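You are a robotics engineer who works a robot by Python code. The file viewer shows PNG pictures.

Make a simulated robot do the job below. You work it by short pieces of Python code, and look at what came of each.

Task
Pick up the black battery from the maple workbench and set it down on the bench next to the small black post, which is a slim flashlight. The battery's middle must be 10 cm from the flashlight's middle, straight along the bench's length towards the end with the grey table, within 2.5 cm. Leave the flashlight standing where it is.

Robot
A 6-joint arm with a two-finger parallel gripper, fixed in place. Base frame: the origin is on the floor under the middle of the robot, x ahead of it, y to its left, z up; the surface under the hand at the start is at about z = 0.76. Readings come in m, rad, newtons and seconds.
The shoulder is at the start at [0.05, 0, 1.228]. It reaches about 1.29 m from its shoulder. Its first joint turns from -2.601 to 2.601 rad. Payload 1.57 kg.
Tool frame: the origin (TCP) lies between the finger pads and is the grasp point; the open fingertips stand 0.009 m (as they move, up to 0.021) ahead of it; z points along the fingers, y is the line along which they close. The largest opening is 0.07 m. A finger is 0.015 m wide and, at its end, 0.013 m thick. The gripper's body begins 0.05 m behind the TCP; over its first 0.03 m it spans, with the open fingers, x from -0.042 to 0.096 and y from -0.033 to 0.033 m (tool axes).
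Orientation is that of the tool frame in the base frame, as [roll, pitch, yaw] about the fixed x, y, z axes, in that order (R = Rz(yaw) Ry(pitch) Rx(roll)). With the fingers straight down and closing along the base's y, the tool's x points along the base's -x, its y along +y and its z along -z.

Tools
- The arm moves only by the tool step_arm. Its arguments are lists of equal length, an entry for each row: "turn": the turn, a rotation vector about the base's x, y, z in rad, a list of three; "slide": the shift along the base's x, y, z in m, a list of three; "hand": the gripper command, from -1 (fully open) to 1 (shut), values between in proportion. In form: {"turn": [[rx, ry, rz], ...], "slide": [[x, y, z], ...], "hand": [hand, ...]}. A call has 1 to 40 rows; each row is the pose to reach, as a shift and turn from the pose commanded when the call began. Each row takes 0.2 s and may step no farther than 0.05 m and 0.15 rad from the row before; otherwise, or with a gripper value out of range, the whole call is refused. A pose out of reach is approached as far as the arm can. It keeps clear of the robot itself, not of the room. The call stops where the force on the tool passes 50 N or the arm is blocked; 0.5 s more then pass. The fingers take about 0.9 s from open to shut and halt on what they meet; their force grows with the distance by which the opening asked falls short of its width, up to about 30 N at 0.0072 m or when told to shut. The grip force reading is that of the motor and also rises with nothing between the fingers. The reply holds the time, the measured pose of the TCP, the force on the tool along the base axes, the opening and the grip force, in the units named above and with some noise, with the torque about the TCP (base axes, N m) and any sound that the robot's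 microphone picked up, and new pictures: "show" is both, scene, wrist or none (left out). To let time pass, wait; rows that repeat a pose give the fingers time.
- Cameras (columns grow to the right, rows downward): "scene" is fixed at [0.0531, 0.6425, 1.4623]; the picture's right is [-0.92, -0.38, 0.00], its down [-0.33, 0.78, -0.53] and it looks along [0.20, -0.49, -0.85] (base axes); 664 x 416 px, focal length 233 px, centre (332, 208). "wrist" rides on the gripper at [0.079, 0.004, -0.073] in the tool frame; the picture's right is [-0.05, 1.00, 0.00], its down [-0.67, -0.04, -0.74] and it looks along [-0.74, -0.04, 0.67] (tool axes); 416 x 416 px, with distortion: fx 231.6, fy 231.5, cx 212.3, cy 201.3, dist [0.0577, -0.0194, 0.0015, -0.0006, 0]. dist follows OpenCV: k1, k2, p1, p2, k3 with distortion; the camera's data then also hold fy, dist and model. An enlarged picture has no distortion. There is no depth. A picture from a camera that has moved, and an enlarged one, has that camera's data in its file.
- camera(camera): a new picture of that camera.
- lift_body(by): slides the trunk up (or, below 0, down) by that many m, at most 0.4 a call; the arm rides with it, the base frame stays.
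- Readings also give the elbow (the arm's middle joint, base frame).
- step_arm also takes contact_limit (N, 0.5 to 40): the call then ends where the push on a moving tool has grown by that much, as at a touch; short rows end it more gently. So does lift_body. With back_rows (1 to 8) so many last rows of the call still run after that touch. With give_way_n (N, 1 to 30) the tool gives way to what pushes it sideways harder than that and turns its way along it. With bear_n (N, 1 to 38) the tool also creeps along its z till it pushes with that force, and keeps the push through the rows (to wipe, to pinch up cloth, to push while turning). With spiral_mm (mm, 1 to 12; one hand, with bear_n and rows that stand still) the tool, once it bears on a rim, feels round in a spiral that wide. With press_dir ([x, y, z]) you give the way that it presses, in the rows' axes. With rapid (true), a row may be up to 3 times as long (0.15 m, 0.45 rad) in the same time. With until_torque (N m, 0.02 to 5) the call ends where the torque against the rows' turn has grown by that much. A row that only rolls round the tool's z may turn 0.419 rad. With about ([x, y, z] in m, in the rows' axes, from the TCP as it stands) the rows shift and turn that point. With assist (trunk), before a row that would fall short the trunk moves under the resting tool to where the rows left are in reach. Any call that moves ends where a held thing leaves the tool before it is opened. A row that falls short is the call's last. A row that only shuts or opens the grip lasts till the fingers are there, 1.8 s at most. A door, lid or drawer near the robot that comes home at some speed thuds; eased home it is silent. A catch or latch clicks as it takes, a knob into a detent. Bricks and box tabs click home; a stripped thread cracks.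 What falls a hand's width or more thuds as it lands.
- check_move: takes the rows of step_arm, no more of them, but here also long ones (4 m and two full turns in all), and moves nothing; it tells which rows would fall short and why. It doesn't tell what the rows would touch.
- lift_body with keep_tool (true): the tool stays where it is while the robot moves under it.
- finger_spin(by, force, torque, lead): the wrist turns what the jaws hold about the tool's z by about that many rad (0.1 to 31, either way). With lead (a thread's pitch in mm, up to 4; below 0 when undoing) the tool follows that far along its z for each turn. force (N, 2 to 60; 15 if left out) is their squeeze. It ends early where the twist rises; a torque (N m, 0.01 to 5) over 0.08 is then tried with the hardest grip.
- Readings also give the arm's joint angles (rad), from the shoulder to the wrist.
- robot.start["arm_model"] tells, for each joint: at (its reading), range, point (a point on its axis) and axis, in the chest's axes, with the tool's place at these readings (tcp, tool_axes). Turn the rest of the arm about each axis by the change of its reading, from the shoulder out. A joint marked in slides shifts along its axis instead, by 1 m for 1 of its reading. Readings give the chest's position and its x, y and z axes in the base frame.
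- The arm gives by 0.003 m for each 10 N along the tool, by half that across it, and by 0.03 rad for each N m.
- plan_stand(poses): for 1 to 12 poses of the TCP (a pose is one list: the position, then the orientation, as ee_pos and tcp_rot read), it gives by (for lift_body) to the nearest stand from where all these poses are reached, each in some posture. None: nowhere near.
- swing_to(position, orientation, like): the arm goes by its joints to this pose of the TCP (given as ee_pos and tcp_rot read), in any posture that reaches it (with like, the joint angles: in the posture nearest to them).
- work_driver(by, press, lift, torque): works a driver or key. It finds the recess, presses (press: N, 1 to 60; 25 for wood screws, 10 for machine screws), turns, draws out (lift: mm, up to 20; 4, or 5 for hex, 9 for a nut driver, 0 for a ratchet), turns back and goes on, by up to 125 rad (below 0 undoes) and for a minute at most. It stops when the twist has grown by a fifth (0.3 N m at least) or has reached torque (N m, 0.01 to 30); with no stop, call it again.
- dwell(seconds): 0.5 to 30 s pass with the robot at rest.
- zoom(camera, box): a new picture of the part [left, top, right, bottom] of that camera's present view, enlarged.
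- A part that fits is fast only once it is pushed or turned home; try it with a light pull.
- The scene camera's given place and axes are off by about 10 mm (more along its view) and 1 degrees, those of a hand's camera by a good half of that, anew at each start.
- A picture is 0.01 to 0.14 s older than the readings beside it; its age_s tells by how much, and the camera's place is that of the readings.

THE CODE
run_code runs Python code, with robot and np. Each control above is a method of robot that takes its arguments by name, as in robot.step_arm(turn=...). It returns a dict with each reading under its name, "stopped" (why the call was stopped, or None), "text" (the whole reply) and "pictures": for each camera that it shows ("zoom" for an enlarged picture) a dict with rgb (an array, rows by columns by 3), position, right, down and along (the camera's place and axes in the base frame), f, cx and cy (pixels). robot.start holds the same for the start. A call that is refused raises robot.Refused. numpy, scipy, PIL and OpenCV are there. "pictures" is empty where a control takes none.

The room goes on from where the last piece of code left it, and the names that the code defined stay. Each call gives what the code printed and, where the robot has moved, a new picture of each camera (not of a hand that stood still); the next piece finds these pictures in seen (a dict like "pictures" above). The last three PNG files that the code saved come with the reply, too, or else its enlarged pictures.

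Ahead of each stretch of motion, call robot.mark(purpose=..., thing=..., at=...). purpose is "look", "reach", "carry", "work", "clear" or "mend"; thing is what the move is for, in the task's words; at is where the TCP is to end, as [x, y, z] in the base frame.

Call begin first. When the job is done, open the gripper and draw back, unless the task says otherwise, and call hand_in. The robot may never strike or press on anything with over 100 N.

Request:
begin()

```text
The code runs in /workdir/runs/start0.
clock: 0.0
ee_pos: [0.2357, 0.6585, 1.0423]
tcp_rot: [3.141, -0.001, 3.14]
force: [0.0, -0.8, -0.3]
moment: [-0.03, 0.04, -0.03]
opening: 0.0694
grasp_force: 0.1
joint angles: [-1.295, 0.0, 0.101, 0.101, 0.0, -1.571, 1.295]
elbow: [0.2101, 0.56, 1.2276]
trunk travel left (down, up): [-0.723, 0.247]
chest position: [0.0002, -0.0014, 1.2275]
chest axes: [[1.0, 0.0, 0.0], [0.0, 1.0, -0.0001], [0.0, 0.0001, 1.0]]
at 0 s; pictures: scene, wrist
```

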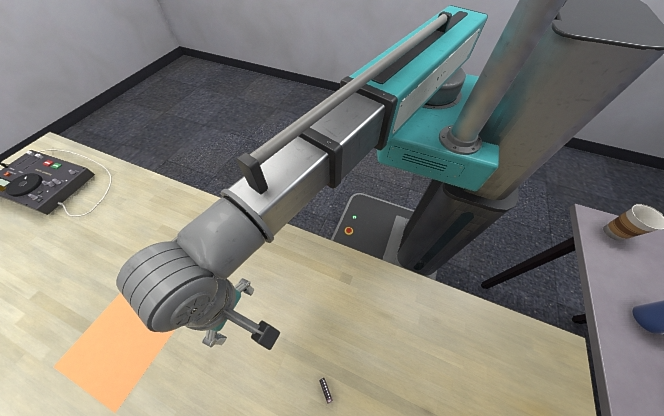

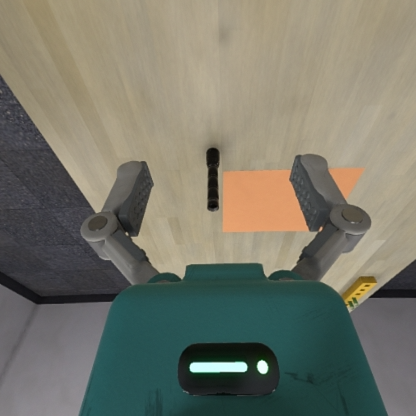

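```python
import json
from PIL import Image
s=robot.start
print({k:v for k,v in s.items() if k not in('pictures','text')})
for k,p in s['pictures'].items():
    print(k,{a:b for a,b in p.items() if a!='rgb'})
z1=robot.zoom(camera='scene',box=[295,360,355,416])
print(z1['text'])
z2=robot.zoom(camera='wrist',box=[173,140,253,220])
print(z2['text'])
for i,z in enumerate((z1,z2)):
    p=z['pictures']['zoom']; print({a:b for a,b in p.items() if a!='rgb'},p['rgb'].shape)
```

```text
{'stopped': None, 'clock': 0.0, 'ee_pos': [0.2357, 0.6585, 1.0423], 'tcp_rot': [3.141, -0.001, 3.14], 'force': [0.0, -0.8, -0.3], 'moment': [-0.03, 0.04, -0.03], 'opening': 0.0694, 'grasp_force': 0.1, 'joint angles': [-1.295, 0.0, 0.101, 0.101, 0.0, -1.571, 1.295], 'elbow': [0.2101, 0.56, 1.2276], 'trunk travel left (down, up)': [-0.723, 0.247], 'chest position': [0.0002, -0.0014, 1.2275], 'chest axes': [[1.0, 0.0, 0.0], [0.0, 1.0, -0.0001], [0.0, 0.0001, 1.0]], 'arm_model': {'at': [-1.29573, 0.0, 0.10193, 0.10193, -0.00017, -1.5708, 1.29573], 'range': [[-2.56563, 2.56563], [0.0, 0.0], [0.0, 0.31416], [0.0, 0.31416], [-2.86234, 2.86234], [-2.00713, 2.00713], [-3.00197, 3.00197]], 'point': [[0.05, -0.0001, -0.1098], [0.05, -0.0001, 0.0002], [0.1755, 0.4444, 0.0002], [0.2087, 0.5618, 0.0002], [0.2087, 0.5618, 0.0002], [0.2358, 0.658, 0.0002], [0.2358, 0.658, -0.0648]], 'axis': [[0.0, 0.0001, -1.0], [0.0, 0.0, 0.0], [0.2717, 0.9624, 0.0001], [0.2717, 0.9624, 0.0001], [0.2717, 0.9624, 0.0001], [0.9624, -0.2717, 0.0001], [0.0001, 0.0, -1.0]], 'slides': [False, False, True, True, False, False, False], 'tcp': [0.2359, 0.658, -0.1859], 'tool_axes': [[-1.0, 0.0, -0.0001], [0.0, 1.0, 0.0], [0.0001, 0.0, -1.0]]}}
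scene {'position': array([0.0531, 0.6425, 1.4623]), 'right': array([-0.9233, -0.3842,  0.    ]), 'down': array([-0.325 ,  0.781 , -0.5334]), 'along': array([ 0.2049, -0.4924, -0.8459]), 'f': 233.2, 'cx': 332.0, 'cy': 208.0, 'age_s': 0.022}
wrist {'position': array([0.1573, 0.6631, 1.1131]), 'right': array([5.300e-02, 9.986e-01, 9.000e-04]), 'down': array([ 0.6655, -0.036 ,  0.7455]), 'along': array([ 0.7446, -0.0389, -0.6664]), 'f': 231.6, 'cx': 212.3, 'cy': 201.3, 'fy': 231.5, 'dist': array([ 0.0577, -0.0194,  0.0015, -0.0006,  0.    ]), 'model': 'radial', 'age_s': 0.038}
7.43 times; it has an f, cx and cy of its own
5.21 times; it has an f, cx and cy of its own
{'position': array([0.0531, 0.6425, 1.4623]), 'right': array([-0.9233, -0.3842,  0.    ]), 'down': array([-0.325 ,  0.781 , -0.5334]), 'along': array([ 0.2049, -0.4924, -0.8459]), 'f': 1732.7, 'cx': 384.0, 'cy': -1129.1, 'age_s': 0.022} (416, 664, 3)
{'position': array([0.1573, 0.6631, 1.1131]), 'right': array([5.300e-02, 9.986e-01, 9.000e-04]), 'down': array([ 0.6655, -0.036 ,  0.7455]), 'along': array([ 0.7446, -0.0389, -0.6664]), 'f': 1207.1, 'cx': 204.1, 'cy': 318.6, 'age_s': 0.038} (416, 416, 3)
at 0 s; pictures: 002_zoom.png, 003_zoom.png
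```

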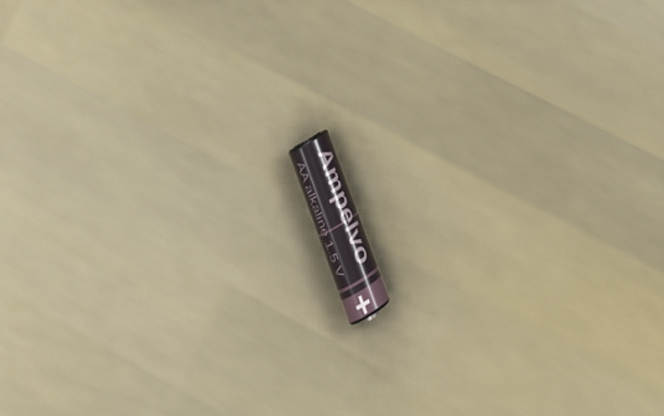

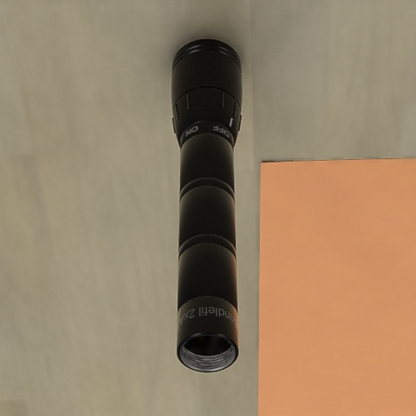

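```python
import cv2
def ray(p,u,v):
    if 'dist' in p:
        K=np.array([[p['f'],0,p['cx']],[0,p.get('fy',p['f']),p['cy']],[0,0,1]])
        x,y=cv2.undistortPoints(np.array([[[u,v]]],float),K,np.array(p['dist']))[0,0]
    else:
        x,y=(u-p['cx'])/p['f'],(v-p['cy'])/p['f']
    d=p['along']+x*p['right']+y*p['down']
    return np.array(p['position']),d/np.linalg.norm(d)
def hit(p,u,v,z=0.76):
    o,d=ray(p,u,v); return o+d*(z-o[2])/d[2]
def proj(p,X):
    d=np.array(X)-p['position']; x=d@p['right']/(d@p['along']); y=d@p['down']/(d@p['along'])
    return p['cx']+p['f']*x,p['cy']+p['f']*y
np.set_printoptions(precision=4,suppress=True)
S=s['pictures']['scene'];W=s['pictures']['wrist'];Z1=z1['pictures']['zoom'];Z2=z2['pictures']['zoom']
a=hit(Z1,308,139,.767);b=hit(Z1,370,315,.767);print('bat',a,b,(a+b)/2,np.linalg.norm(a-b))
print('flash base',hit(Z2,206,66))
for z in(.88,.9,.92): print('top',hit(Z2,208,352,z))
print('bench near edge scene',[hit(S,u,v) for u,v in[(49,132),(200,188),(330,239),(430,277),(584,337)]])
print('bench end',[hit(S,u,v) for u,v in[(584,337),(594,415),(49,132),(0,162)]])
print('grey table',[hit(S,u,v) for u,v in[(574,205),(607,415)]])
print('bench edge wrist',[hit(W,u,v) for u,v in[(0,76),(50,148),(90,205),(416,259),(370,296)]])
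print('paper scene',[hit(S,u,v) for u,v in[(54,367),(115,412)]])
print('paper wrist',[hit(W,u,v) for u,v in[(223,171),(223,232),(365,167)]])
Image.fromarray(S['rgb']).resize((1992,1248),Image.LANCZOS).save('s.png')
Image.fromarray(W['rgb']).resize((1248,1248),Image.LANCZOS).save('w.png')
```

```text
bat [0.0573 0.6965 0.767 ] [0.0216 0.7296 0.767 ] [0.0395 0.713  0.767 ] 0.048710575084092954
flash base [0.4172 0.6503 0.76  ]
top [0.4328 0.6499 0.88  ]
top [0.4091 0.651  0.9   ]
top [0.3855 0.6521 0.92  ]
bench near edge scene [array([1.5488, 0.3492, 0.76  ]), array([0.7161, 0.3424, 0.76  ]), array([0.183 , 0.3474, 0.76  ]), array([-0.1423,  0.3467,  0.76  ]), array([-0.5456,  0.3498,  0.76  ])]
bench end [array([-0.5456,  0.3498,  0.76  ]), array([-0.5436,  0.5196,  0.76  ]), array([1.5488, 0.3492, 0.76  ]), array([1.5545, 0.5482, 0.76  ])]
grey table [array([-0.5739, -0.1118,  0.76  ]), array([-0.571 ,  0.5082,  0.76  ])]
bench edge wrist [array([0.2743, 0.3621, 0.76  ]), array([0.3934, 0.3615, 0.76  ]), array([0.5491, 0.362 , 0.76  ]), array([0.8463, 1.2459, 0.76  ]), array([1.1542, 1.2443, 0.76  ])]
paper scene [array([0.6825, 0.9317, 0.76  ]), array([0.4703, 0.9359, 0.76  ])]
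paper wrist [array([0.4624, 0.6686, 0.76  ]), array([0.6768, 0.6646, 0.76  ]), array([0.4681, 0.942 , 0.76  ])]
at 0 s; pictures: s.png, w.png
```

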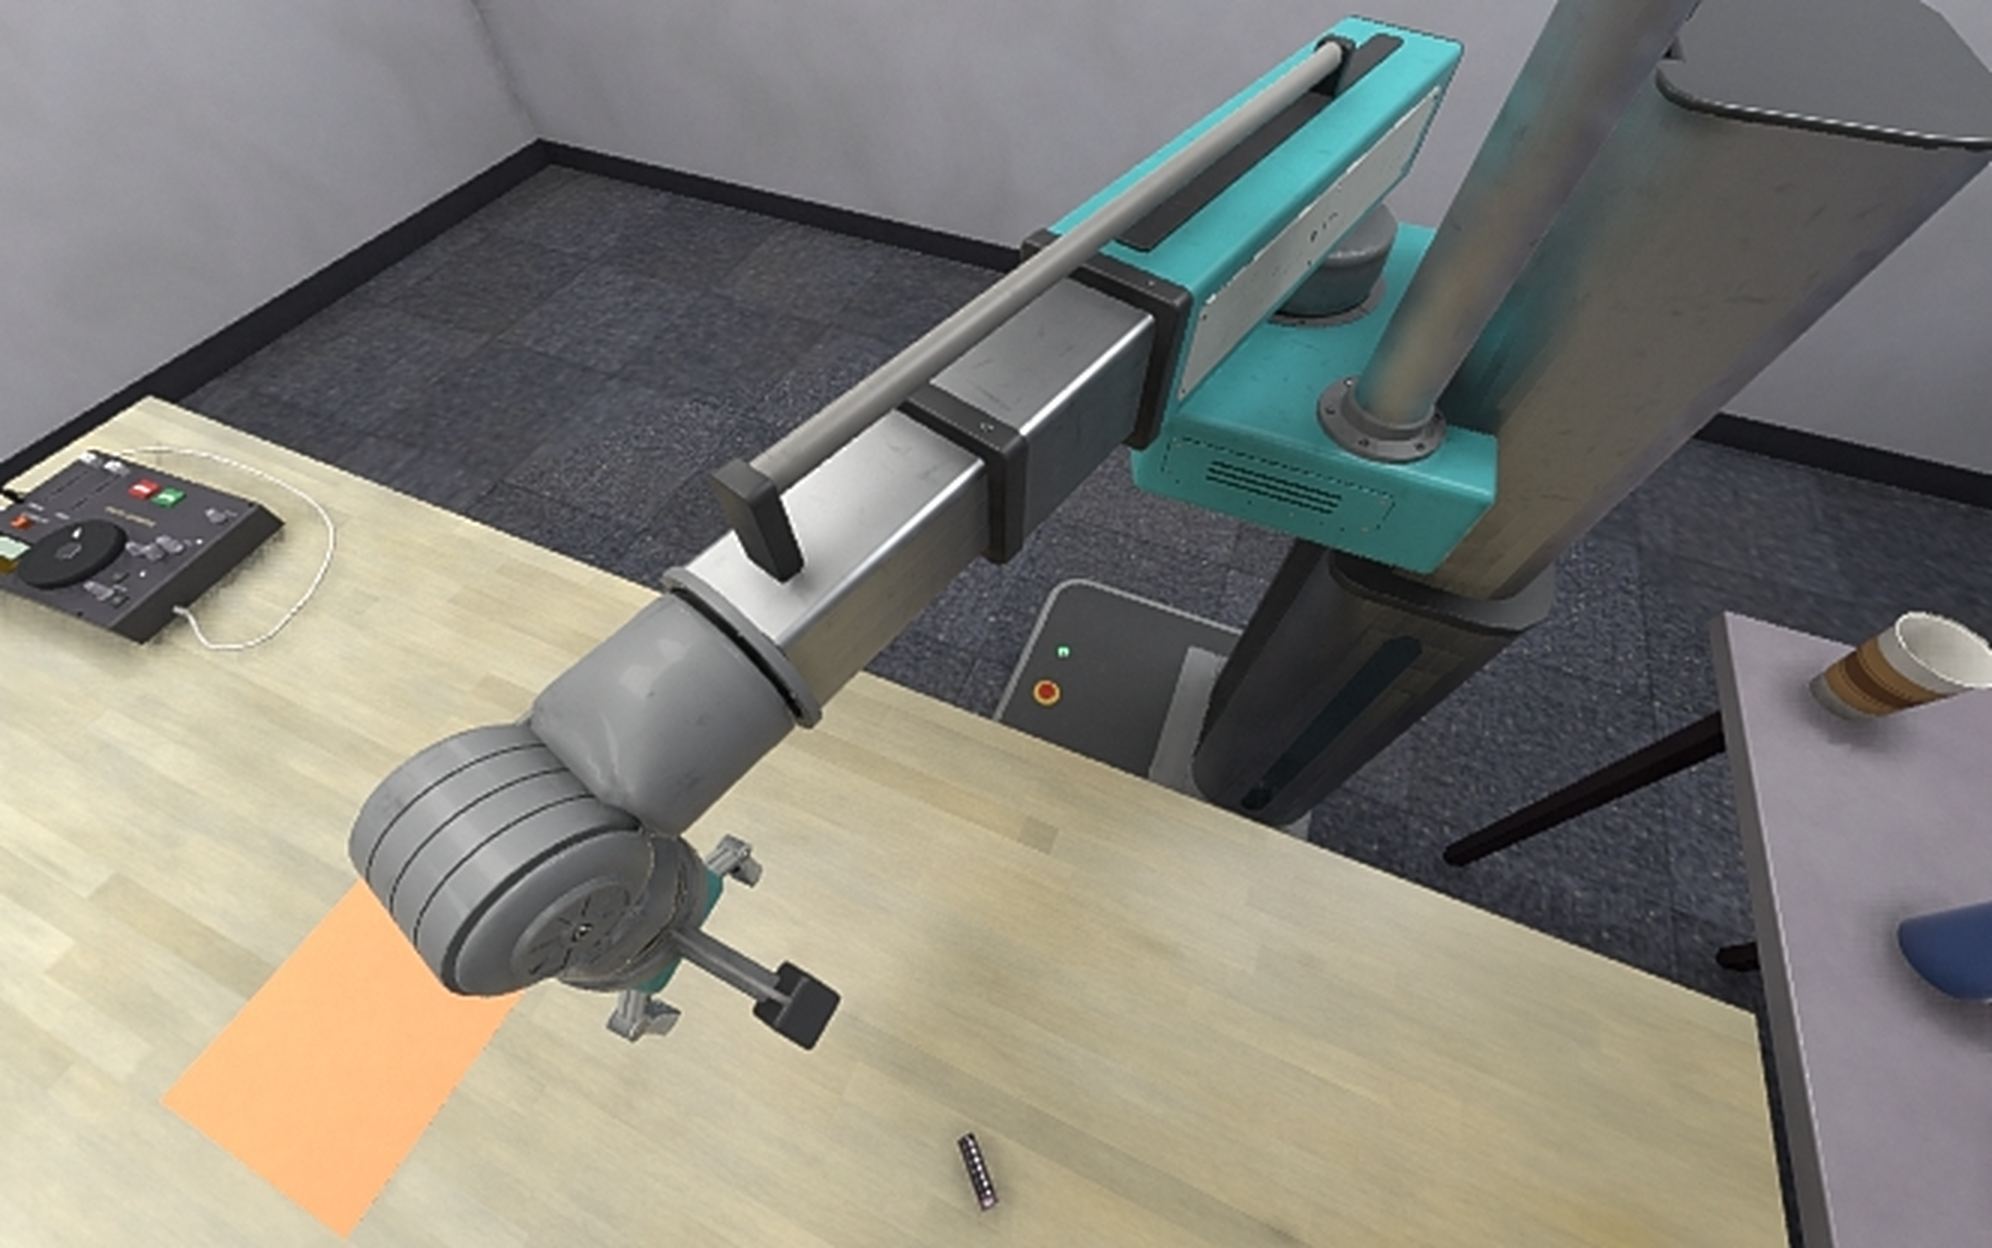

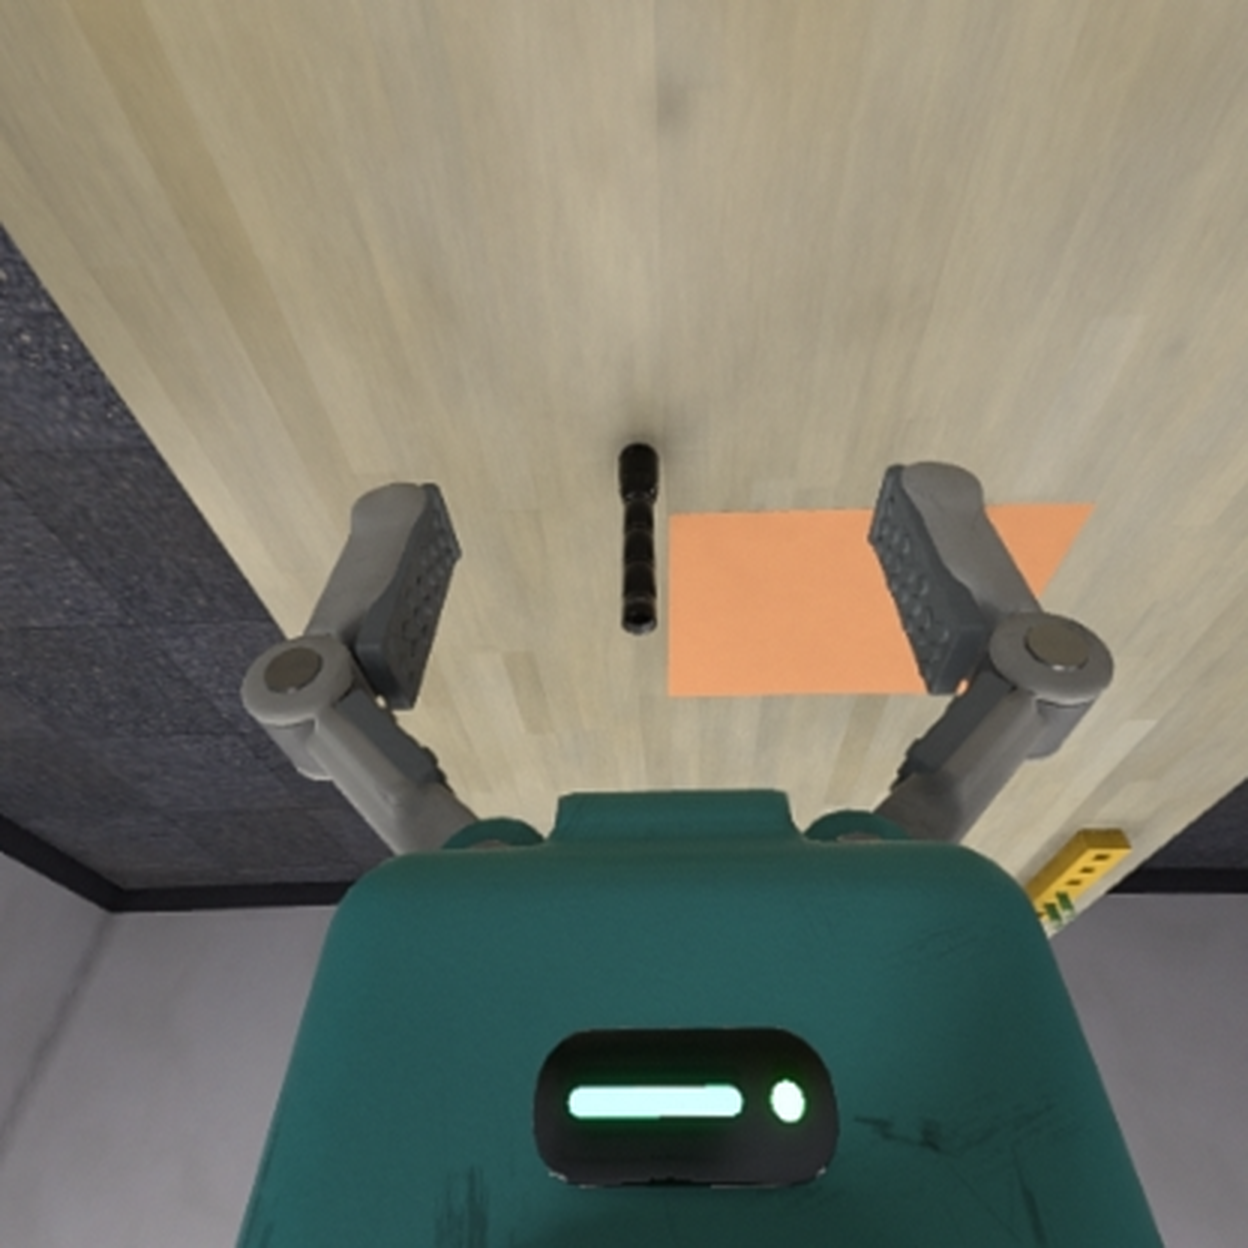

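```python
from scipy.spatial.transform import Rotation as Rot
p0=np.array(s['ee_pos'])
for tgt in ([0.04,0.715,0.85],[0.04,0.715,0.775],[0.317,0.65,0.775]):
    r=robot.check_move(turn=[[0,0,-0.75]],slide=[list(np.array(tgt)-p0)],hand=[0])
    print(r['text'])
print(robot.plan_stand(poses=[[0.04,0.715,0.775,np.pi,0,np.pi-.75],[0.317,0.65,0.775,np.pi,0,np.pi],[0.04,0.715,0.85,np.pi,0,np.pi-.75]])['text'])
```

```text
would fall short: row 1 (row 1: the arm can't take that pose from this posture; short by 0.279 m and 0.75 rad; no clear posture reaches the last pose from here; with assist the robot looks for a place from which the rows are in reach)
would fall short: row 1 (row 1: the arm can't take that pose from this posture; short by 0.335 m and 0.75 rad; no clear posture reaches the last pose from here; with assist the robot looks for a place from which the rows are in reach)
would fall short: row 1 (row 1: the arm can't take that pose from this posture; short by 0.279 m and 0.75 rad; no clear posture reaches the last pose from here; with assist the robot looks for a place from which the rows are in reach)
by: None
at 0 s; pictures: scene, wrist
```

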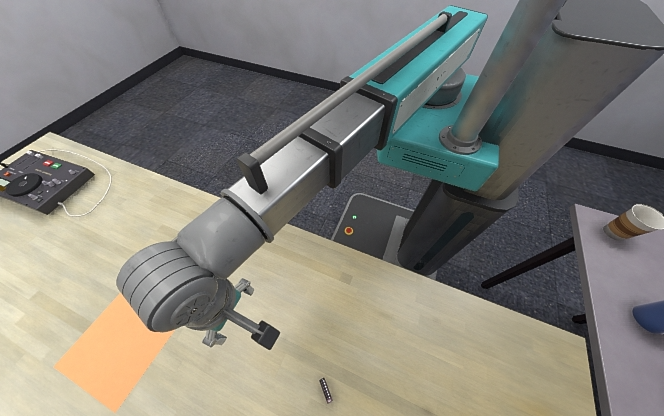

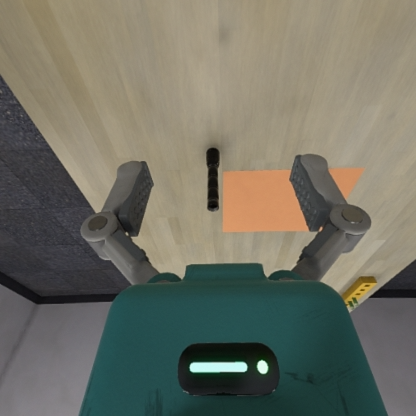

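```python
for dz in (0,-0.01,-0.02,-0.04,-0.06,-0.08,-0.1,-0.15,0.03,0.06,0.1):
    r=robot.check_move(turn=[[0,0,-0.75]],slide=[[-0.196,0.056,dz]],hand=[0])
    print(dz,r['text'])
n=12
r=robot.check_move(turn=[[0,0,-0.75*(i+1)/n] for i in range(n)],slide=[list(np.array([-0.196,0.056,-0.19])*(i+1)/n) for i in range(n)],hand=[0]*n);print(r['text'])
for z in (0.775,0.8,0.85):
    print(z,robot.plan_stand(poses=[[0.04,0.715,z,np.pi,0,np.pi-.75]])['text'], robot.plan_stand(poses=[[0.04,0.715,z,np.pi,0,np.pi-.75],[0.317,0.65,0.775,np.pi,0,np.pi]])['text'])
```

```text
0 every row is in reach
-0.01 would fall short: row 1 (row 1: the arm can't take that pose from this posture; short by 0.153 m and 0.559 rad; no clear posture reaches the last pose from here; with assist the robot looks for a place from which the rows are in reach)
-0.02 would fall short: row 1 (row 1: the arm can't take that pose from this posture; short by 0.184 m and 0.663 rad; no clear posture reaches the last pose from here; with assist the robot looks for a place from which the rows are in reach)
-0.04 would fall short: row 1 (row 1: the arm can't take that pose from this posture; short by 0.198 m and 0.698 rad; no clear posture reaches the last pose from here; with assist the robot looks for a place from which the rows are in reach)
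-0.06 would fall short: row 1 (row 1: the arm can't take that pose from this posture; short by 0.207 m and 0.733 rad; no clear posture reaches the last pose from here; with assist the robot looks for a place from which the rows are in reach)
-0.08 would fall short: row 1 (row 1: the arm can't take that pose from this posture; short by 0.215 m and 0.733 rad; no clear posture reaches the last pose from here; with assist the robot looks for a place from which the rows are in reach)
-0.1 would fall short: row 1 (row 1: the arm can't take that pose from this posture; short by 0.225 m and 0.733 rad; the last pose is in reach with the trunk moved by -0.1 m; with assist the robot looks for a place from which the rows are in reach)
-0.15 would fall short: row 1 (row 1: the arm can't take that pose from this posture; short by 0.252 m and 0.75 rad; the last pose is in reach with the trunk moved by -0.15 m; with assist the robot looks for a place from which the rows are in reach)
0.03 would fall short: row 1 (row 1: the arm can't take that pose from this posture; short by 0.196 m and 0.698 rad; no clear posture reaches the last pose from here; with assist the robot looks for a place from which the rows are in reach)
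0.06 would fall short: row 1 (row 1: the arm can't take that pose from this posture; short by 0.209 m and 0.733 rad; no clear posture reaches the last pose from here; with assist the robot looks for a place from which the rows are in reach)
0.1 would fall short: row 1 (row 1: the arm can't take that pose from this posture; short by 0.225 m and 0.733 rad; the last pose is in reach with the trunk moved by 0.1 m; with assist the robot looks for a place from which the rows are in reach)
would fall short: row 1, 2, 3, 4, 5, 6, 7, 8, 9, 10, 11, 12 (row 1: the arm can't take that pose from this posture; short by 0.022 m and 0.052 rad; no clear posture reaches the last pose from here; with assist the robot looks for a place from which the rows are in reach)
0.775 by: None by: None
0.8 by: None by: None
0.85 by: None by: None
at 0 s; pictures: scene, wrist
```

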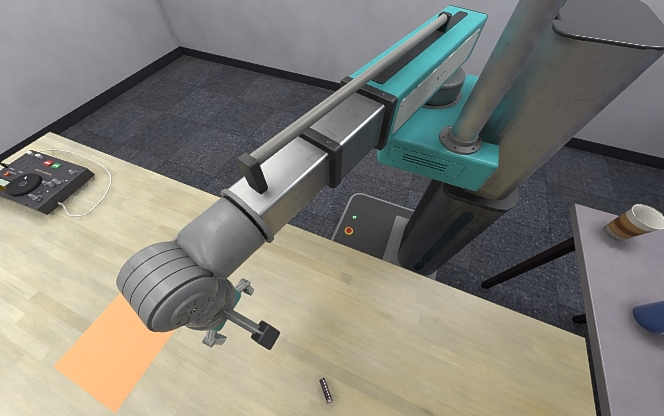

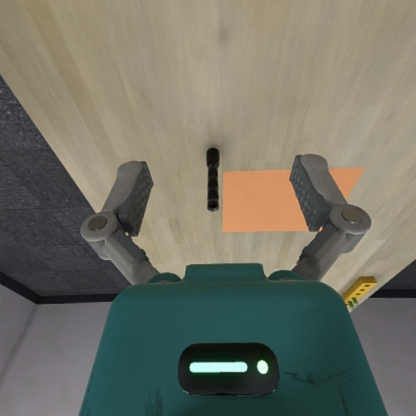

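```python
def glide(d,yaw=0,h0=0,h1=0,n=8,**kw):
    t=(np.arange(n)+1)/n; e=(1-np.cos(np.pi*t))/2
    return robot.step_arm(turn=[[0,0,float(yaw*k)] for k in e],slide=[[float(x) for x in np.array(d)*k] for k in e],hand=[float(h0+(h1-h0)*k) for k in t],**kw)
robot.mark(purpose='reach',thing='black battery',at=[0.04,0.717,0.783])
r=glide([0.039-p0[0],0.718-p0[1],0],yaw=-0.75,h0=-1,h1=-0.1,n=8,show='both')
print(r['text']); P1=r['pictures']
zb1=robot.zoom(camera='wrist',box=[170,0,250,80])['pictures']['zoom']
r=robot.lift_body(by=-0.19); print(r['text'])
```

```text
clock: 2.1
ee_pos: [0.0389, 0.718, 1.0424]
tcp_rot: [-3.139, 0.001, 2.392]
force: [0.4, 0.6, -0.2]
moment: [0.02, -0.01, 0.0]
opening: 0.0383
grasp_force: 0.1
joint angles: [-1.587, 0.0, 0.119, 0.119, 0.0, -1.573, 2.337]
elbow: [0.0404, 0.6157, 1.2292]
joints allow a turn about the tool's z of: [0.524, -5.236]
trunk travel left (down, up): [-0.723, 0.247]
chest position: [0.0002, -0.0013, 1.2275]
chest axes: [[1.0, 0.0, 0.0], [0.0, 1.0, -0.0001], [0.0, 0.0001, 1.0]]
clock: 4.6
ee_pos: [0.0384, 0.718, 0.8522]
tcp_rot: [-3.141, 0.001, 2.392]
force: [-0.1, 0.6, 0.3]
moment: [-0.01, -0.01, -0.03]
opening: 0.0383
grasp_force: 0.0
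joint angles: [-1.588, 0.0, 0.119, 0.119, -0.002, -1.571, 2.337]
elbow: [0.0384, 0.6185, 1.0373]
trunk travel left (down, up): [-0.533, 0.437]
chest position: [-0.0001, 0.0001, 1.038]
chest axes: [[1.0, 0.0, 0.0001], [0.0, 1.0, -0.0001], [-0.0001, 0.0001, 1.0]]
at 5 s; pictures: scene, wrist, 029_zoom.png
```

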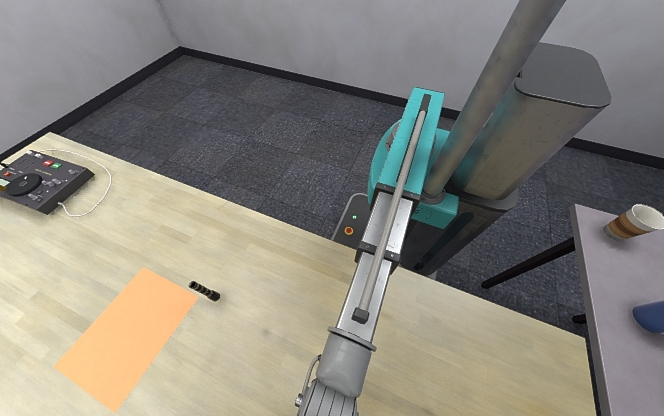

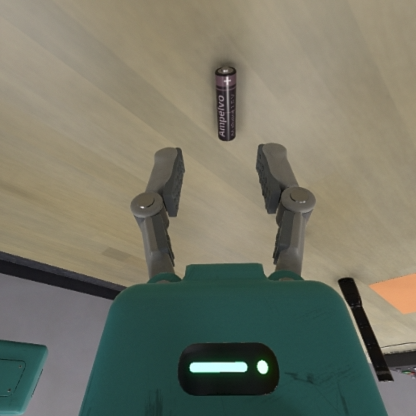

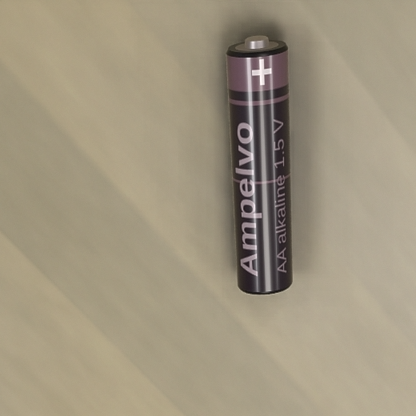

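```python
W2=seen['wrist'];S2=seen['scene']
zb2=robot.zoom(camera='wrist',box=[176,54,276,154])['pictures']['zoom']
zf=robot.zoom(camera='scene',box=[165,265,245,315])['pictures']['zoom']
zg=robot.zoom(camera='wrist',box=[120,90,320,290])['pictures']['zoom']
for p in (zb1,zb2,zf,zg): print({a:b for a,b in p.items() if a!='rgb'})
```

```text
{'position': array([-0.0147,  0.7755,  1.1144]), 'right': array([ 0.7202,  0.6938, -0.0015]), 'down': array([ 0.4626, -0.4786,  0.7464]), 'along': array([ 0.5171, -0.5382, -0.6655]), 'f': 1220.6, 'cx': 219.5, 'cy': 1039.9, 'age_s': 0.044}
{'position': array([-0.0165,  0.7765,  0.9239]), 'right': array([ 0.7197,  0.6943, -0.0001]), 'down': array([ 0.4625, -0.4792,  0.7461]), 'along': array([ 0.5179, -0.5369, -0.6659]), 'f': 968.1, 'cx': 150.9, 'cy': 609.2, 'age_s': 0.041}
{'position': array([0.0531, 0.6425, 1.4623]), 'right': array([-0.9233, -0.3842,  0.    ]), 'down': array([-0.325 ,  0.781 , -0.5334]), 'along': array([ 0.2049, -0.4924, -0.8459]), 'f': 1935.9, 'cx': 1386.1, 'cy': -472.6, 'age_s': 0.026}
{'position': array([-0.0165,  0.7765,  0.9239]), 'right': array([ 0.7197,  0.6943, -0.0001]), 'down': array([ 0.4625, -0.4792,  0.7461]), 'along': array([ 0.5179, -0.5369, -0.6659]), 'f': 486.2, 'cx': 192.0, 'cy': 231.3, 'age_s': 0.041}
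at 5 s; pictures: 032_zoom.png, 033_zoom.png, 034_zoom.png
```

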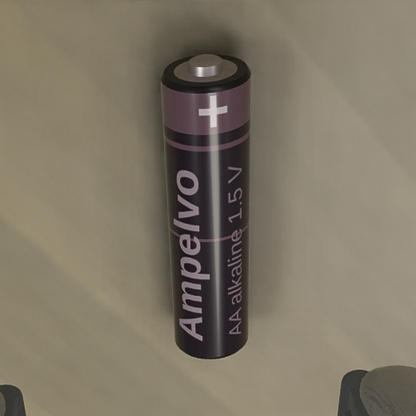

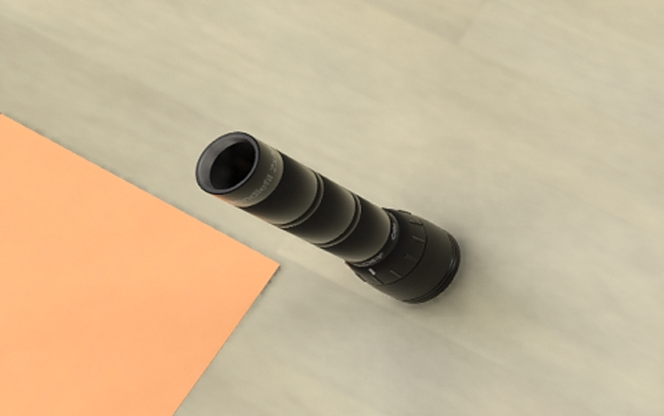

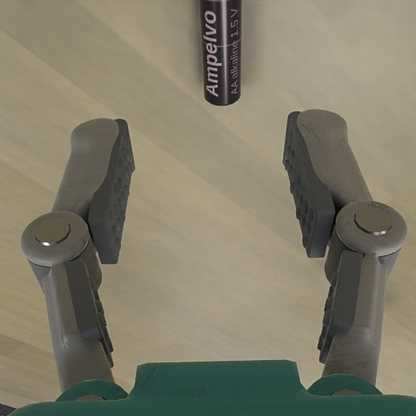

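```python
def tri(*rs):
    A=np.zeros((3,3));b=np.zeros(3)
    for o,d in rs:
        M=np.eye(3)-np.outer(d,d);A+=M;b+=M@o
    X=np.linalg.solve(A,b)
    return X,[round(float(np.linalg.norm(np.cross(X-o,d))),4) for o,d in rs]
print('plus',tri(ray(zb1,261,71),ray(zb2,212,111)))
print('nub',tri(ray(zb1,257,39),ray(zb2,205,61)))
print('A',tri(ray(zb1,257,276),ray(zb2,201,341)))
for z in(.762,.767,.772):
    a=hit(zb2,205,72,z);b=hit(zb2,211,340,z);w=np.linalg.norm(hit(zb2,167,200,z)-hit(zb2,250,198,z))
    a1=hit(zb1,257,48,z);b1=hit(zb1,262,286,z)
    print(z,a,b,(a+b)/2,'len',np.linalg.norm(a-b),'w',w,'ang',np.arctan2(*(a-b)[[1,0]]),'| high',(a1+b1)/2,np.linalg.norm(a1-b1))
# fingertips
tcp=np.array(r['ee_pos']);R=Rot.from_euler('xyz',r['tcp_rot']).as_matrix()
for dz in (.012,.016,.02):
    L=[R.T@(hit(zg,u,v,tcp[2]-dz)-tcp) for u,v in[(127,121),(135,168),(289,113),(283,161)]]
    print(dz,np.array(L))
print('flash scene base',hit(zf,422,266),'top tri',tri(ray(zf,227,163),ray(Z2,208,352)))
print('paper corner',hit(zf,280,265),hit(Z2,260,162))
```

```text
plus (array([0.0348, 0.7375, 0.7582]), [0.0001, 0.0001])
nub (array([0.0311, 0.74  , 0.7488]), [0.0001, 0.0001])
A (array([0.0633, 0.7077, 0.7609]), [0.0, 0.0])
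0.762 [0.0287 0.7417 0.762 ] [0.0639 0.7097 0.762 ] [0.0463 0.7257 0.762 ] len 0.04762526311757454 w 0.014123250829652769 ang 2.40407998689165 | high [0.048  0.7236 0.762 ] 0.048010134660772245
0.767 [0.0273 0.7428 0.767 ] [0.0615 0.7117 0.767 ] [0.0444 0.7272 0.767 ] len 0.04615443967354812 w 0.013687078784265127 ang 2.404079986891651 | high [0.0471 0.7243 0.767 ] 0.0473289465980485
0.772 [0.0259 0.7438 0.772 ] [0.059  0.7138 0.772 ] [0.0424 0.7288 0.772 ] len 0.04468361622952168 w 0.013250906738877388 ang 2.4040799868916514 | high [0.0462 0.7251 0.772 ] 0.046647758535324775
0.012 [[ 0.0212 -0.0112  0.012 ]
 [ 0.0085 -0.0113  0.012 ]
 [ 0.0214  0.022   0.012 ]
 [ 0.0088  0.0219  0.012 ]]
0.016 [[ 0.0184 -0.012   0.016 ]
 [ 0.0051 -0.0121  0.016 ]
 [ 0.0186  0.0228  0.016 ]
 [ 0.0054  0.0226  0.016 ]]
0.02 [[ 0.0156 -0.0128  0.02  ]
 [ 0.0017 -0.0129  0.02  ]
 [ 0.0158  0.0236  0.02  ]
 [ 0.002   0.0234  0.02  ]]
flash scene base [0.415  0.6404 0.76  ] top tri (array([0.4172, 0.6449, 0.8925]), [0.0057, 0.0057])
paper corner [0.4605 0.659  0.76  ] [0.463  0.6687 0.76  ]
at 5 s; pictures: none, as the robot has not moved
```

```python
zh=robot.zoom(camera='wrist',box=[296,266,416,386])['pictures']['zoom']
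zl=robot.zoom(camera='wrist',box=[140,135,230,225])['pictures']['zoom']
zr=robot.zoom(camera='wrist',box=[220,135,310,225])['pictures']['zoom']
Image.fromarray(P1['wrist']['rgb']).resize((1248,1248),Image.LANCZOS).save('w1.png')
Image.fromarray(zh['rgb']).resize((832,832),Image.LANCZOS).save('zh.png')
Image.fromarray(np.hstack([zl['rgb'],zr['rgb']])).resize((1664,832),Image.LANCZOS).save('zlr.png')
```

```text
at 5 s; pictures: w1.png, zh.png, zlr.png
```

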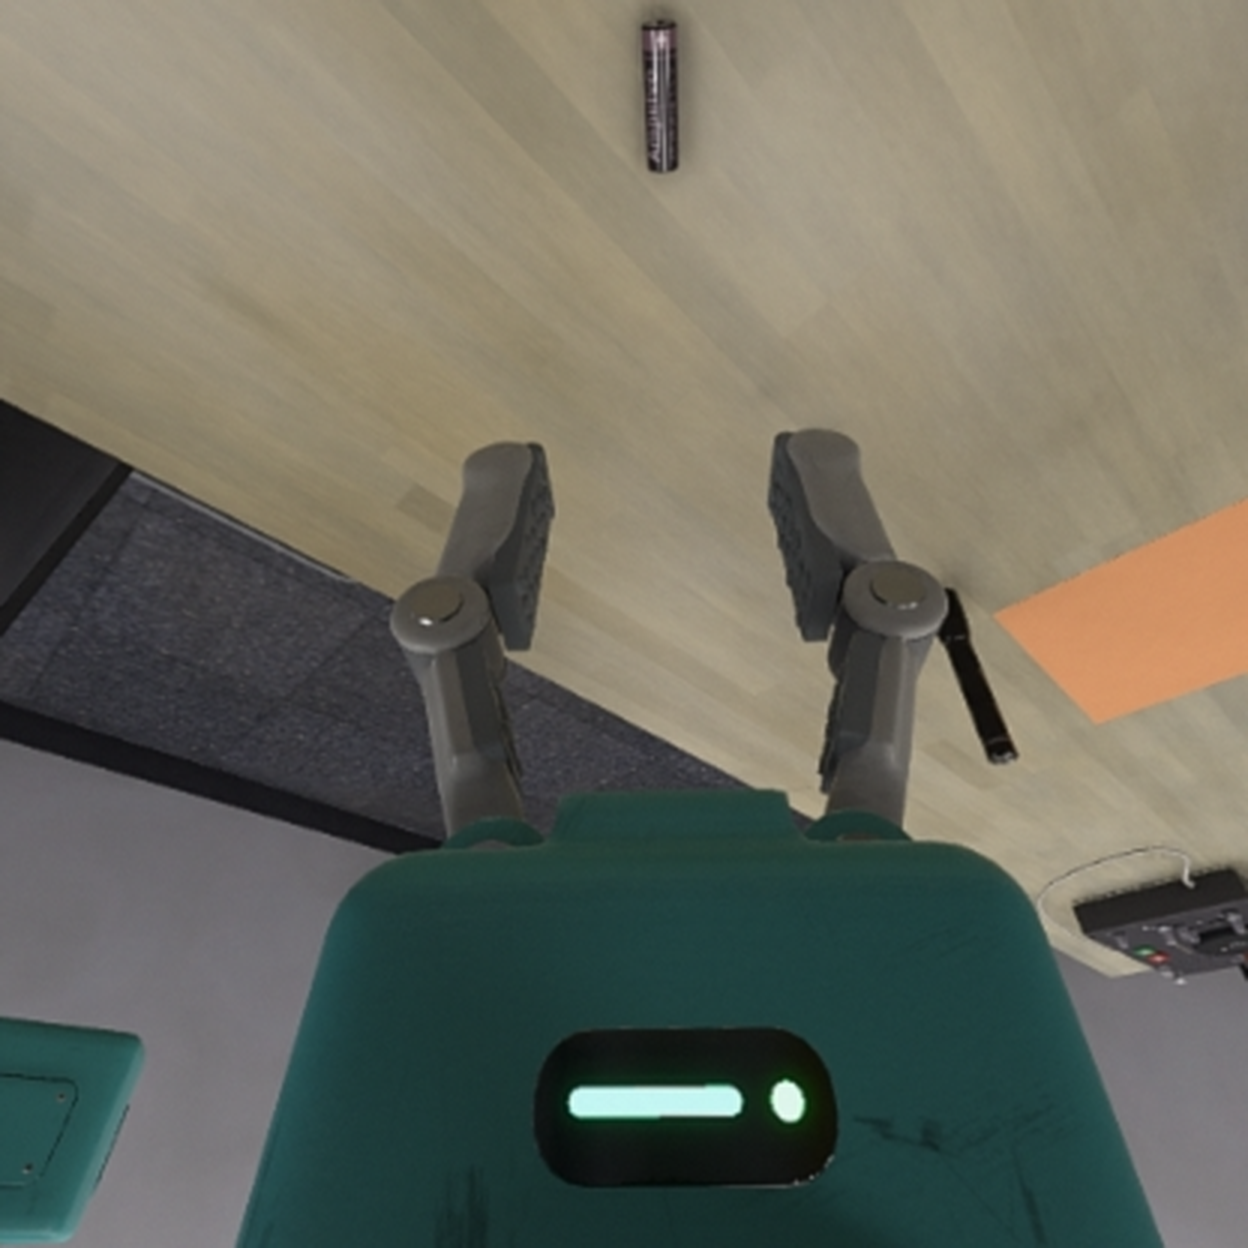

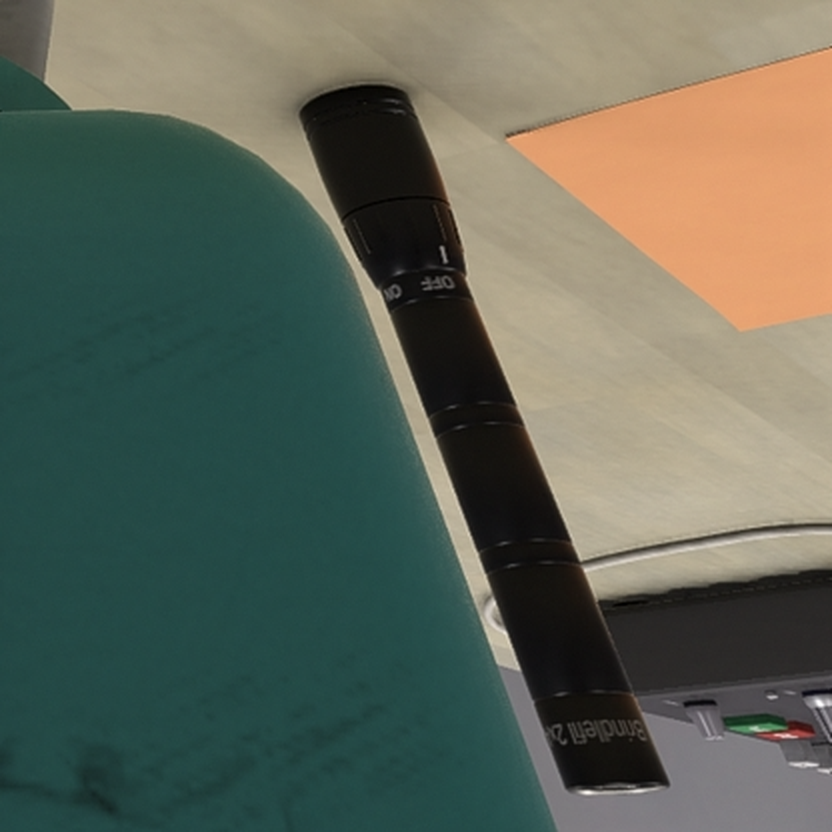

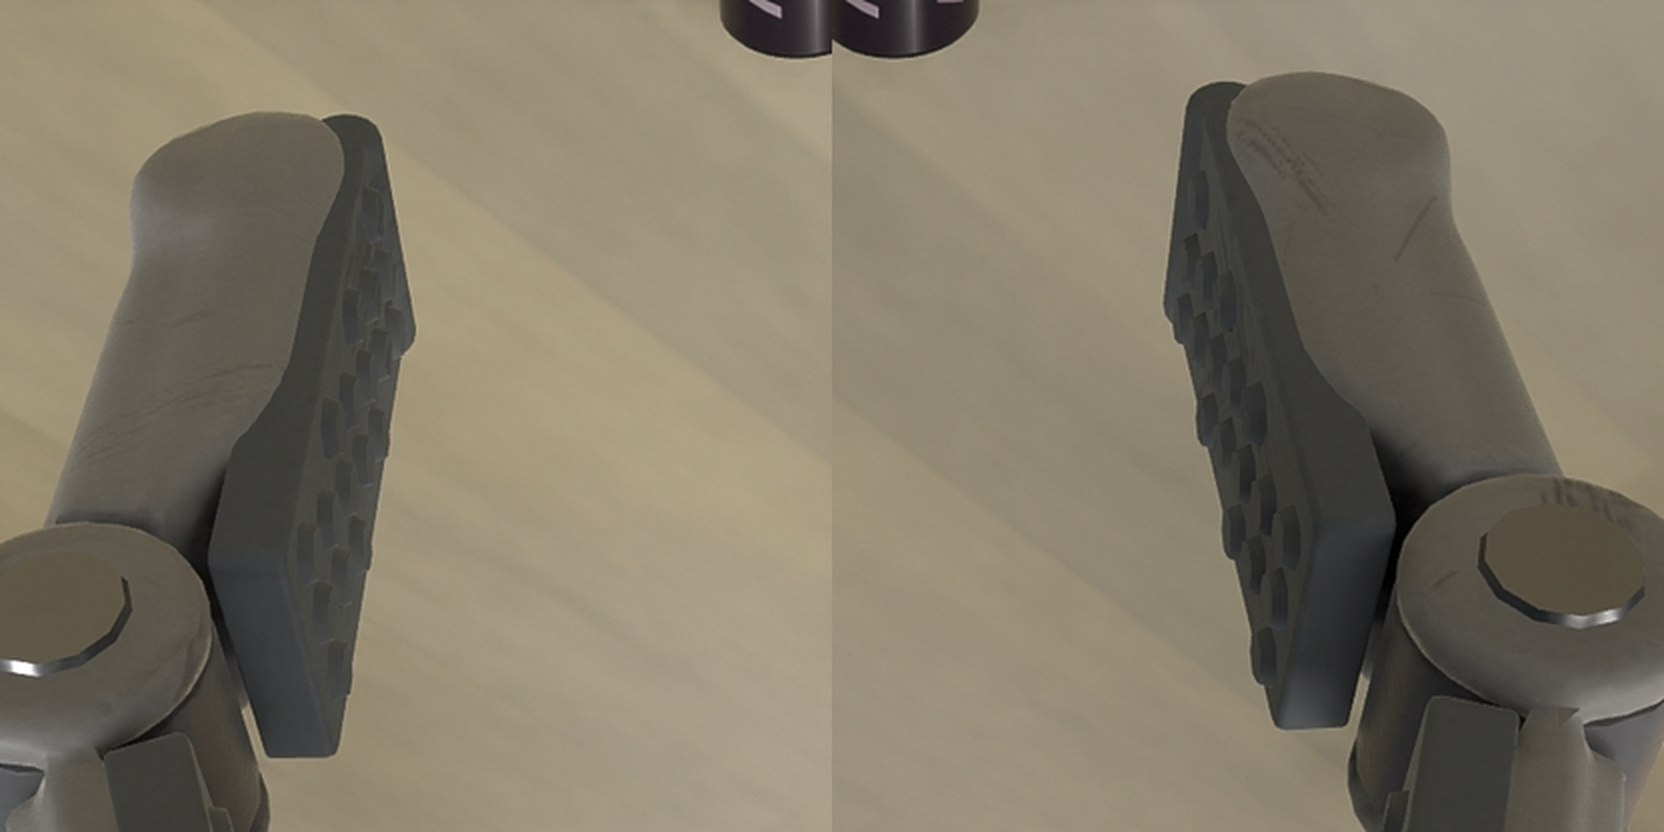

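```python
from scipy.optimize import least_squares
def pose(p,rot): return np.array(p),Rot.from_euler('xyz',rot).as_matrix()
T0=pose([0.2358,0.6583,1.0422],[np.pi,0,np.pi]);T1=pose([0.0389,0.718,1.0423],[-3.140,0.0005,2.392]);T2=pose([0.0385,0.718,0.8522],[-3.141,0.001,2.392])
C=np.array([W2['right'],W2['down'],W2['along']]).T
Ct=Rot.from_matrix(T2[1].T@C).as_matrix(); ct=np.array([0.079,0.004,-0.0725])
Cs=Rot.from_matrix(np.array([S['right'],S['down'],S['along']]).T).as_matrix()
def nrm(p,u,v):
    o,d=ray(p,u,v);return np.array([d@p['right'],d@p['down']])/(d@p['along'])
W1=P1['wrist']
obs=[('pc1',T0,Z2,260,162),('pc1',T1,W1,994/3,614/3),('pc1',T2,zh,253.5,68),('pc1',None,zf,280,265),
('pc2',T0,W,668/3,696/3),('pc2',T1,W1,1096/3,724/3),('pc2',T2,zh,370.5,166),('pc2',None,S2,145.5,267),
('pc3',T0,W,365,503/3),('pc3',None,S,346/3,1238/3),
('ft',T0,Z2,208,352),('ft',T1,W1,1003/3,757/3),('ft',T2,zh,308.5,394),('ft',None,zf,227,163),
('fb',T0,Z2,206,66),('fb',T2,zh,177,52),('fb',None,zf,422,266),
('plus',T1,zb1,261,71),('plus',T2,zb2,212,111),('plus',None,Z1,363,304),
('nub',T1,zb1,257,39),('nub',T2,zb2,205,61),('nub',None,Z1,372,318),
('A',T1,zb1,257,276),('A',T2,zb2,201,341)]
obs=[(n,T,nrm(p,u,v),0.002 if p['f']>400 else 0.0035) for n,T,p,u,v in obs]
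fing=[(nrm(zl,380/2,122/2),1,-1),(nrm(zl,415/2,338/2),-1,-1),(nrm(zr,(1188-832)/2,90/2),1,1),(nrm(zr,(1164-832)/2,308/2),-1,1)]
def pts(x):
    h=x[12]
    return dict(pc1=[x[13],x[14],h],pc2=[x[15],x[16],h],pc3=[x[17],x[18],h],ft=x[19:22],fb=[x[19],x[20],h],plus=[x[22],x[23],h+.0142],nub=[x[24],x[25],h+.0071],A=[x[26],x[27],h+.014])
def cam(x,T):
    if T is None: return S['position']+x[9:12],Rot.from_rotvec(x[6:9]).as_matrix()@Cs
    return T[0]+T[1]@(ct+x[3:6]),T[1]@Rot.from_rotvec(x[0:3]).as_matrix()@Ct
def res(x):
    P=pts(x);o=[]
    for n,T,m,sg in obs:
        c,Rc=cam(x,T);d=Rc.T@(np.array(P[n])-c);o+=list((d[:2]/d[2]-m)/sg)
    c,Rc=cam(x,(np.zeros(3),np.eye(3)))
    for m,sx,sy in fing:
        d=Rc.T@(np.array([sx*x[28],sy*x[29],x[30]])-c);o+=list((d[:2]/d[2]-m)/0.003)
    o+=list(x[:3]/.01)+list(x[3:6]/.005)+list(x[6:9]/.017)+list(x[9:12]/.01)+[(x[12]-.76)/.007,(x[28]-.0072)/.001,(x[29]-.0195)/.001,(x[30]-.0185)/.0015]
    return np.array(o)
x0=np.r_[np.zeros(12),.76,.46,.66,.67,.66,.47,.94,.417,.65,.89,.03,.735,.03,.74,.06,.71,.0075,.0195,.018]
sol=least_squares(res,x0,x_scale=.01);X=sol.x
sd=np.sqrt(np.diag(np.linalg.inv(sol.jac.T@sol.jac)))
print(sol.cost,X[:13],sd[:13],X[28:]);print({k:np.array(v) for k,v in pts(X).items()});print(np.round(sol.fun,1))
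def hit2(T,p,u,v,z):
    c,Rc=cam(X,T);d=Rc@np.r_[nrm(p,u,v),1];return c+d*(z-c[2])/d[2]
z=X[12]+.0071
a=hit2(T2,zb2,205,72,z);b=hit2(T2,zb2,211,340,z);print(a,b,(a+b)/2,np.linalg.norm(a-b),np.linalg.norm(hit2(T2,zb2,167,200,z)-hit2(T2,zb2,250,198,z)),np.arctan2(*(a-b)[[1,0]]))
```

```text
5.091227686453537 [ 0.0008 -0.0007 -0.0023 -0.0032 -0.004  -0.0058 -0.0045 -0.012   0.0014
 -0.0012  0.008   0.0042  0.759 ] [0.0016 0.0013 0.0052 0.0015 0.0005 0.0022 0.0063 0.0067 0.0054 0.005
 0.0045 0.0035 0.0023] [0.0076 0.0192 0.0191]
{'pc1': array([0.4734, 0.6644, 0.759 ]), 'pc2': array([0.6913, 0.6584, 0.759 ]), 'pc3': array([0.4803, 0.9453, 0.759 ]), 'ft': array([0.4263, 0.6453, 0.8951]), 'fb': array([0.4263, 0.6453, 0.759 ]), 'plus': array([0.0317, 0.7328, 0.7732]), 'nub': array([0.0278, 0.7354, 0.7661]), 'A': array([0.0602, 0.7033, 0.773 ])}
[ 0.4  0.1 -0.3  0.1  0.1  0.2  0.3 -0.1 -0.4 -0.2 -0.2 -0.3 -0.3 -0.8
 -1.3 -0.   0.3  0.4  0.3 -0.  -0.6 -0.3  0.1  0.1  0.4 -0.1 -0.3  0.
  0.1 -0.1  0.2  0.5  0.8 -0.1  0.3  0.2 -0.2 -0.1 -0.1  0.3  0.1 -0.1
 -0.1  0.  -0.2 -0.1  0.1  0.1 -0.  -0.  -0.3  0.   0.3 -0.4  0.1  0.2
 -0.   0.3  0.1 -0.1 -0.2 -0.6 -0.8 -1.2 -0.3 -0.7  0.1 -0.1  0.8  0.4
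 -0.1  0.4 -0.3  0.4]
[0.0289 0.7343 0.7661] [0.0648 0.7019 0.7661] [0.0469 0.7181 0.7661] 0.04837984958272559 0.014340965053605968 2.4064294982698615
at 5 s; pictures: none, as the robot has not moved
```

```python
robot.mark(purpose='reach',thing='black battery',at=[0.0465,0.7184,0.782])
r=glide([0.0075,0.0004,0],yaw=0.014,h0=-0.1,h1=-0.1,n=2);print(r['ee_pos'],r['tcp_rot'],r['stopped'])
r=robot.lift_body(by=-0.070);print(r['text'])
T3=pose(r['ee_pos'],r['tcp_rot'])
zb3=robot.zoom(camera='wrist',box=[150,90,290,230])['pictures']['zoom']
```

```text
[0.0453, 0.7184, 0.8524] [3.141, 0.003, 2.407] None
clock: 6.6
ee_pos: [0.0458, 0.7187, 0.7823]
tcp_rot: [3.141, 0.003, 2.407]
force: [-0.4, -0.2, -0.2]
moment: [0.03, -0.02, -0.02]
opening: 0.0383
grasp_force: 0.1
joint angles: [-1.578, 0.0, 0.119, 0.119, -0.002, -1.573, 2.313]
elbow: [0.0439, 0.6169, 0.9692]
trunk travel left (down, up): [-0.463, 0.507]
chest position: [-0.001, 0.0001, 0.9698]
chest axes: [[1.0, 0.0, 0.0001], [0.0, 1.0, -0.0001], [-0.0001, 0.0001, 1.0]]
at 7 s; pictures: scene, wrist, 040_zoom.png
```

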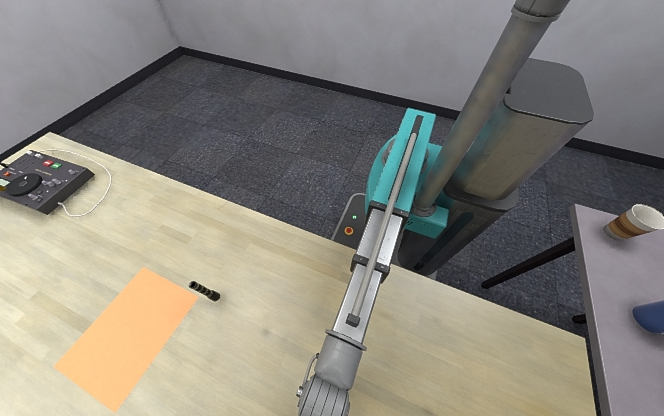

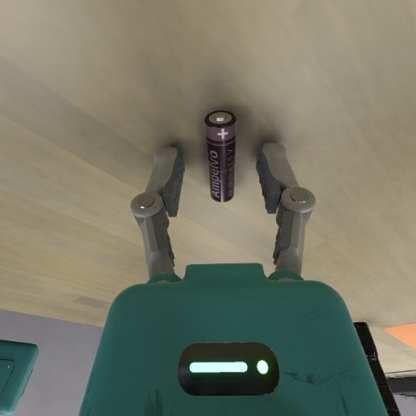

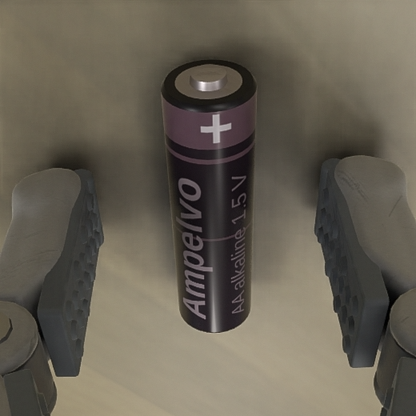

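```python
obs+=[(n,T3,nrm(zb3,u,v),0.003) for n,u,v in[('plus',216,129),('nub',208,75),('A',201,319)]]
sol=least_squares(res,X,x_scale=.01);X=sol.x;print(sol.cost,X[:13],X[28:],X[19:22])
if X[12]>0.7565:
    r=robot.step_arm(turn=[[0,0,0]],slide=[[0,0,0]],hand=[0.8]);print(r['text'])
```

```text
10.275381898114118 [ 0.0005  0.0012 -0.0034 -0.0036 -0.0041 -0.0058 -0.004  -0.0114  0.0024
 -0.0004  0.0076  0.0035  0.7577] [0.0076 0.0192 0.019 ] [0.4268 0.6455 0.8942]
clock: 7.9
ee_pos: [0.0456, 0.7189, 0.7823]
tcp_rot: [3.141, 0.003, 2.407]
force: [0.9, -0.3, 0.0]
mean force: [0.07, -0.2, -0.01]
moment: [-0.01, 0.0, 0.0]
opening: 0.014
grasp_force: 25.8
joint angles: [-1.578, 0.0, 0.119, 0.119, -0.002, -1.573, 2.313]
elbow: [0.0439, 0.6169, 0.9692]
joints allow a turn about the tool's z of: [0.698, -5.236]
trunk travel left (down, up): [-0.463, 0.507]
chest position: [-0.001, 0.0001, 0.9698]
chest axes: [[1.0, 0.0, 0.0001], [0.0, 1.0, -0.0001], [-0.0001, 0.0001, 1.0]]
at 8 s; pictures: scene, wrist
```

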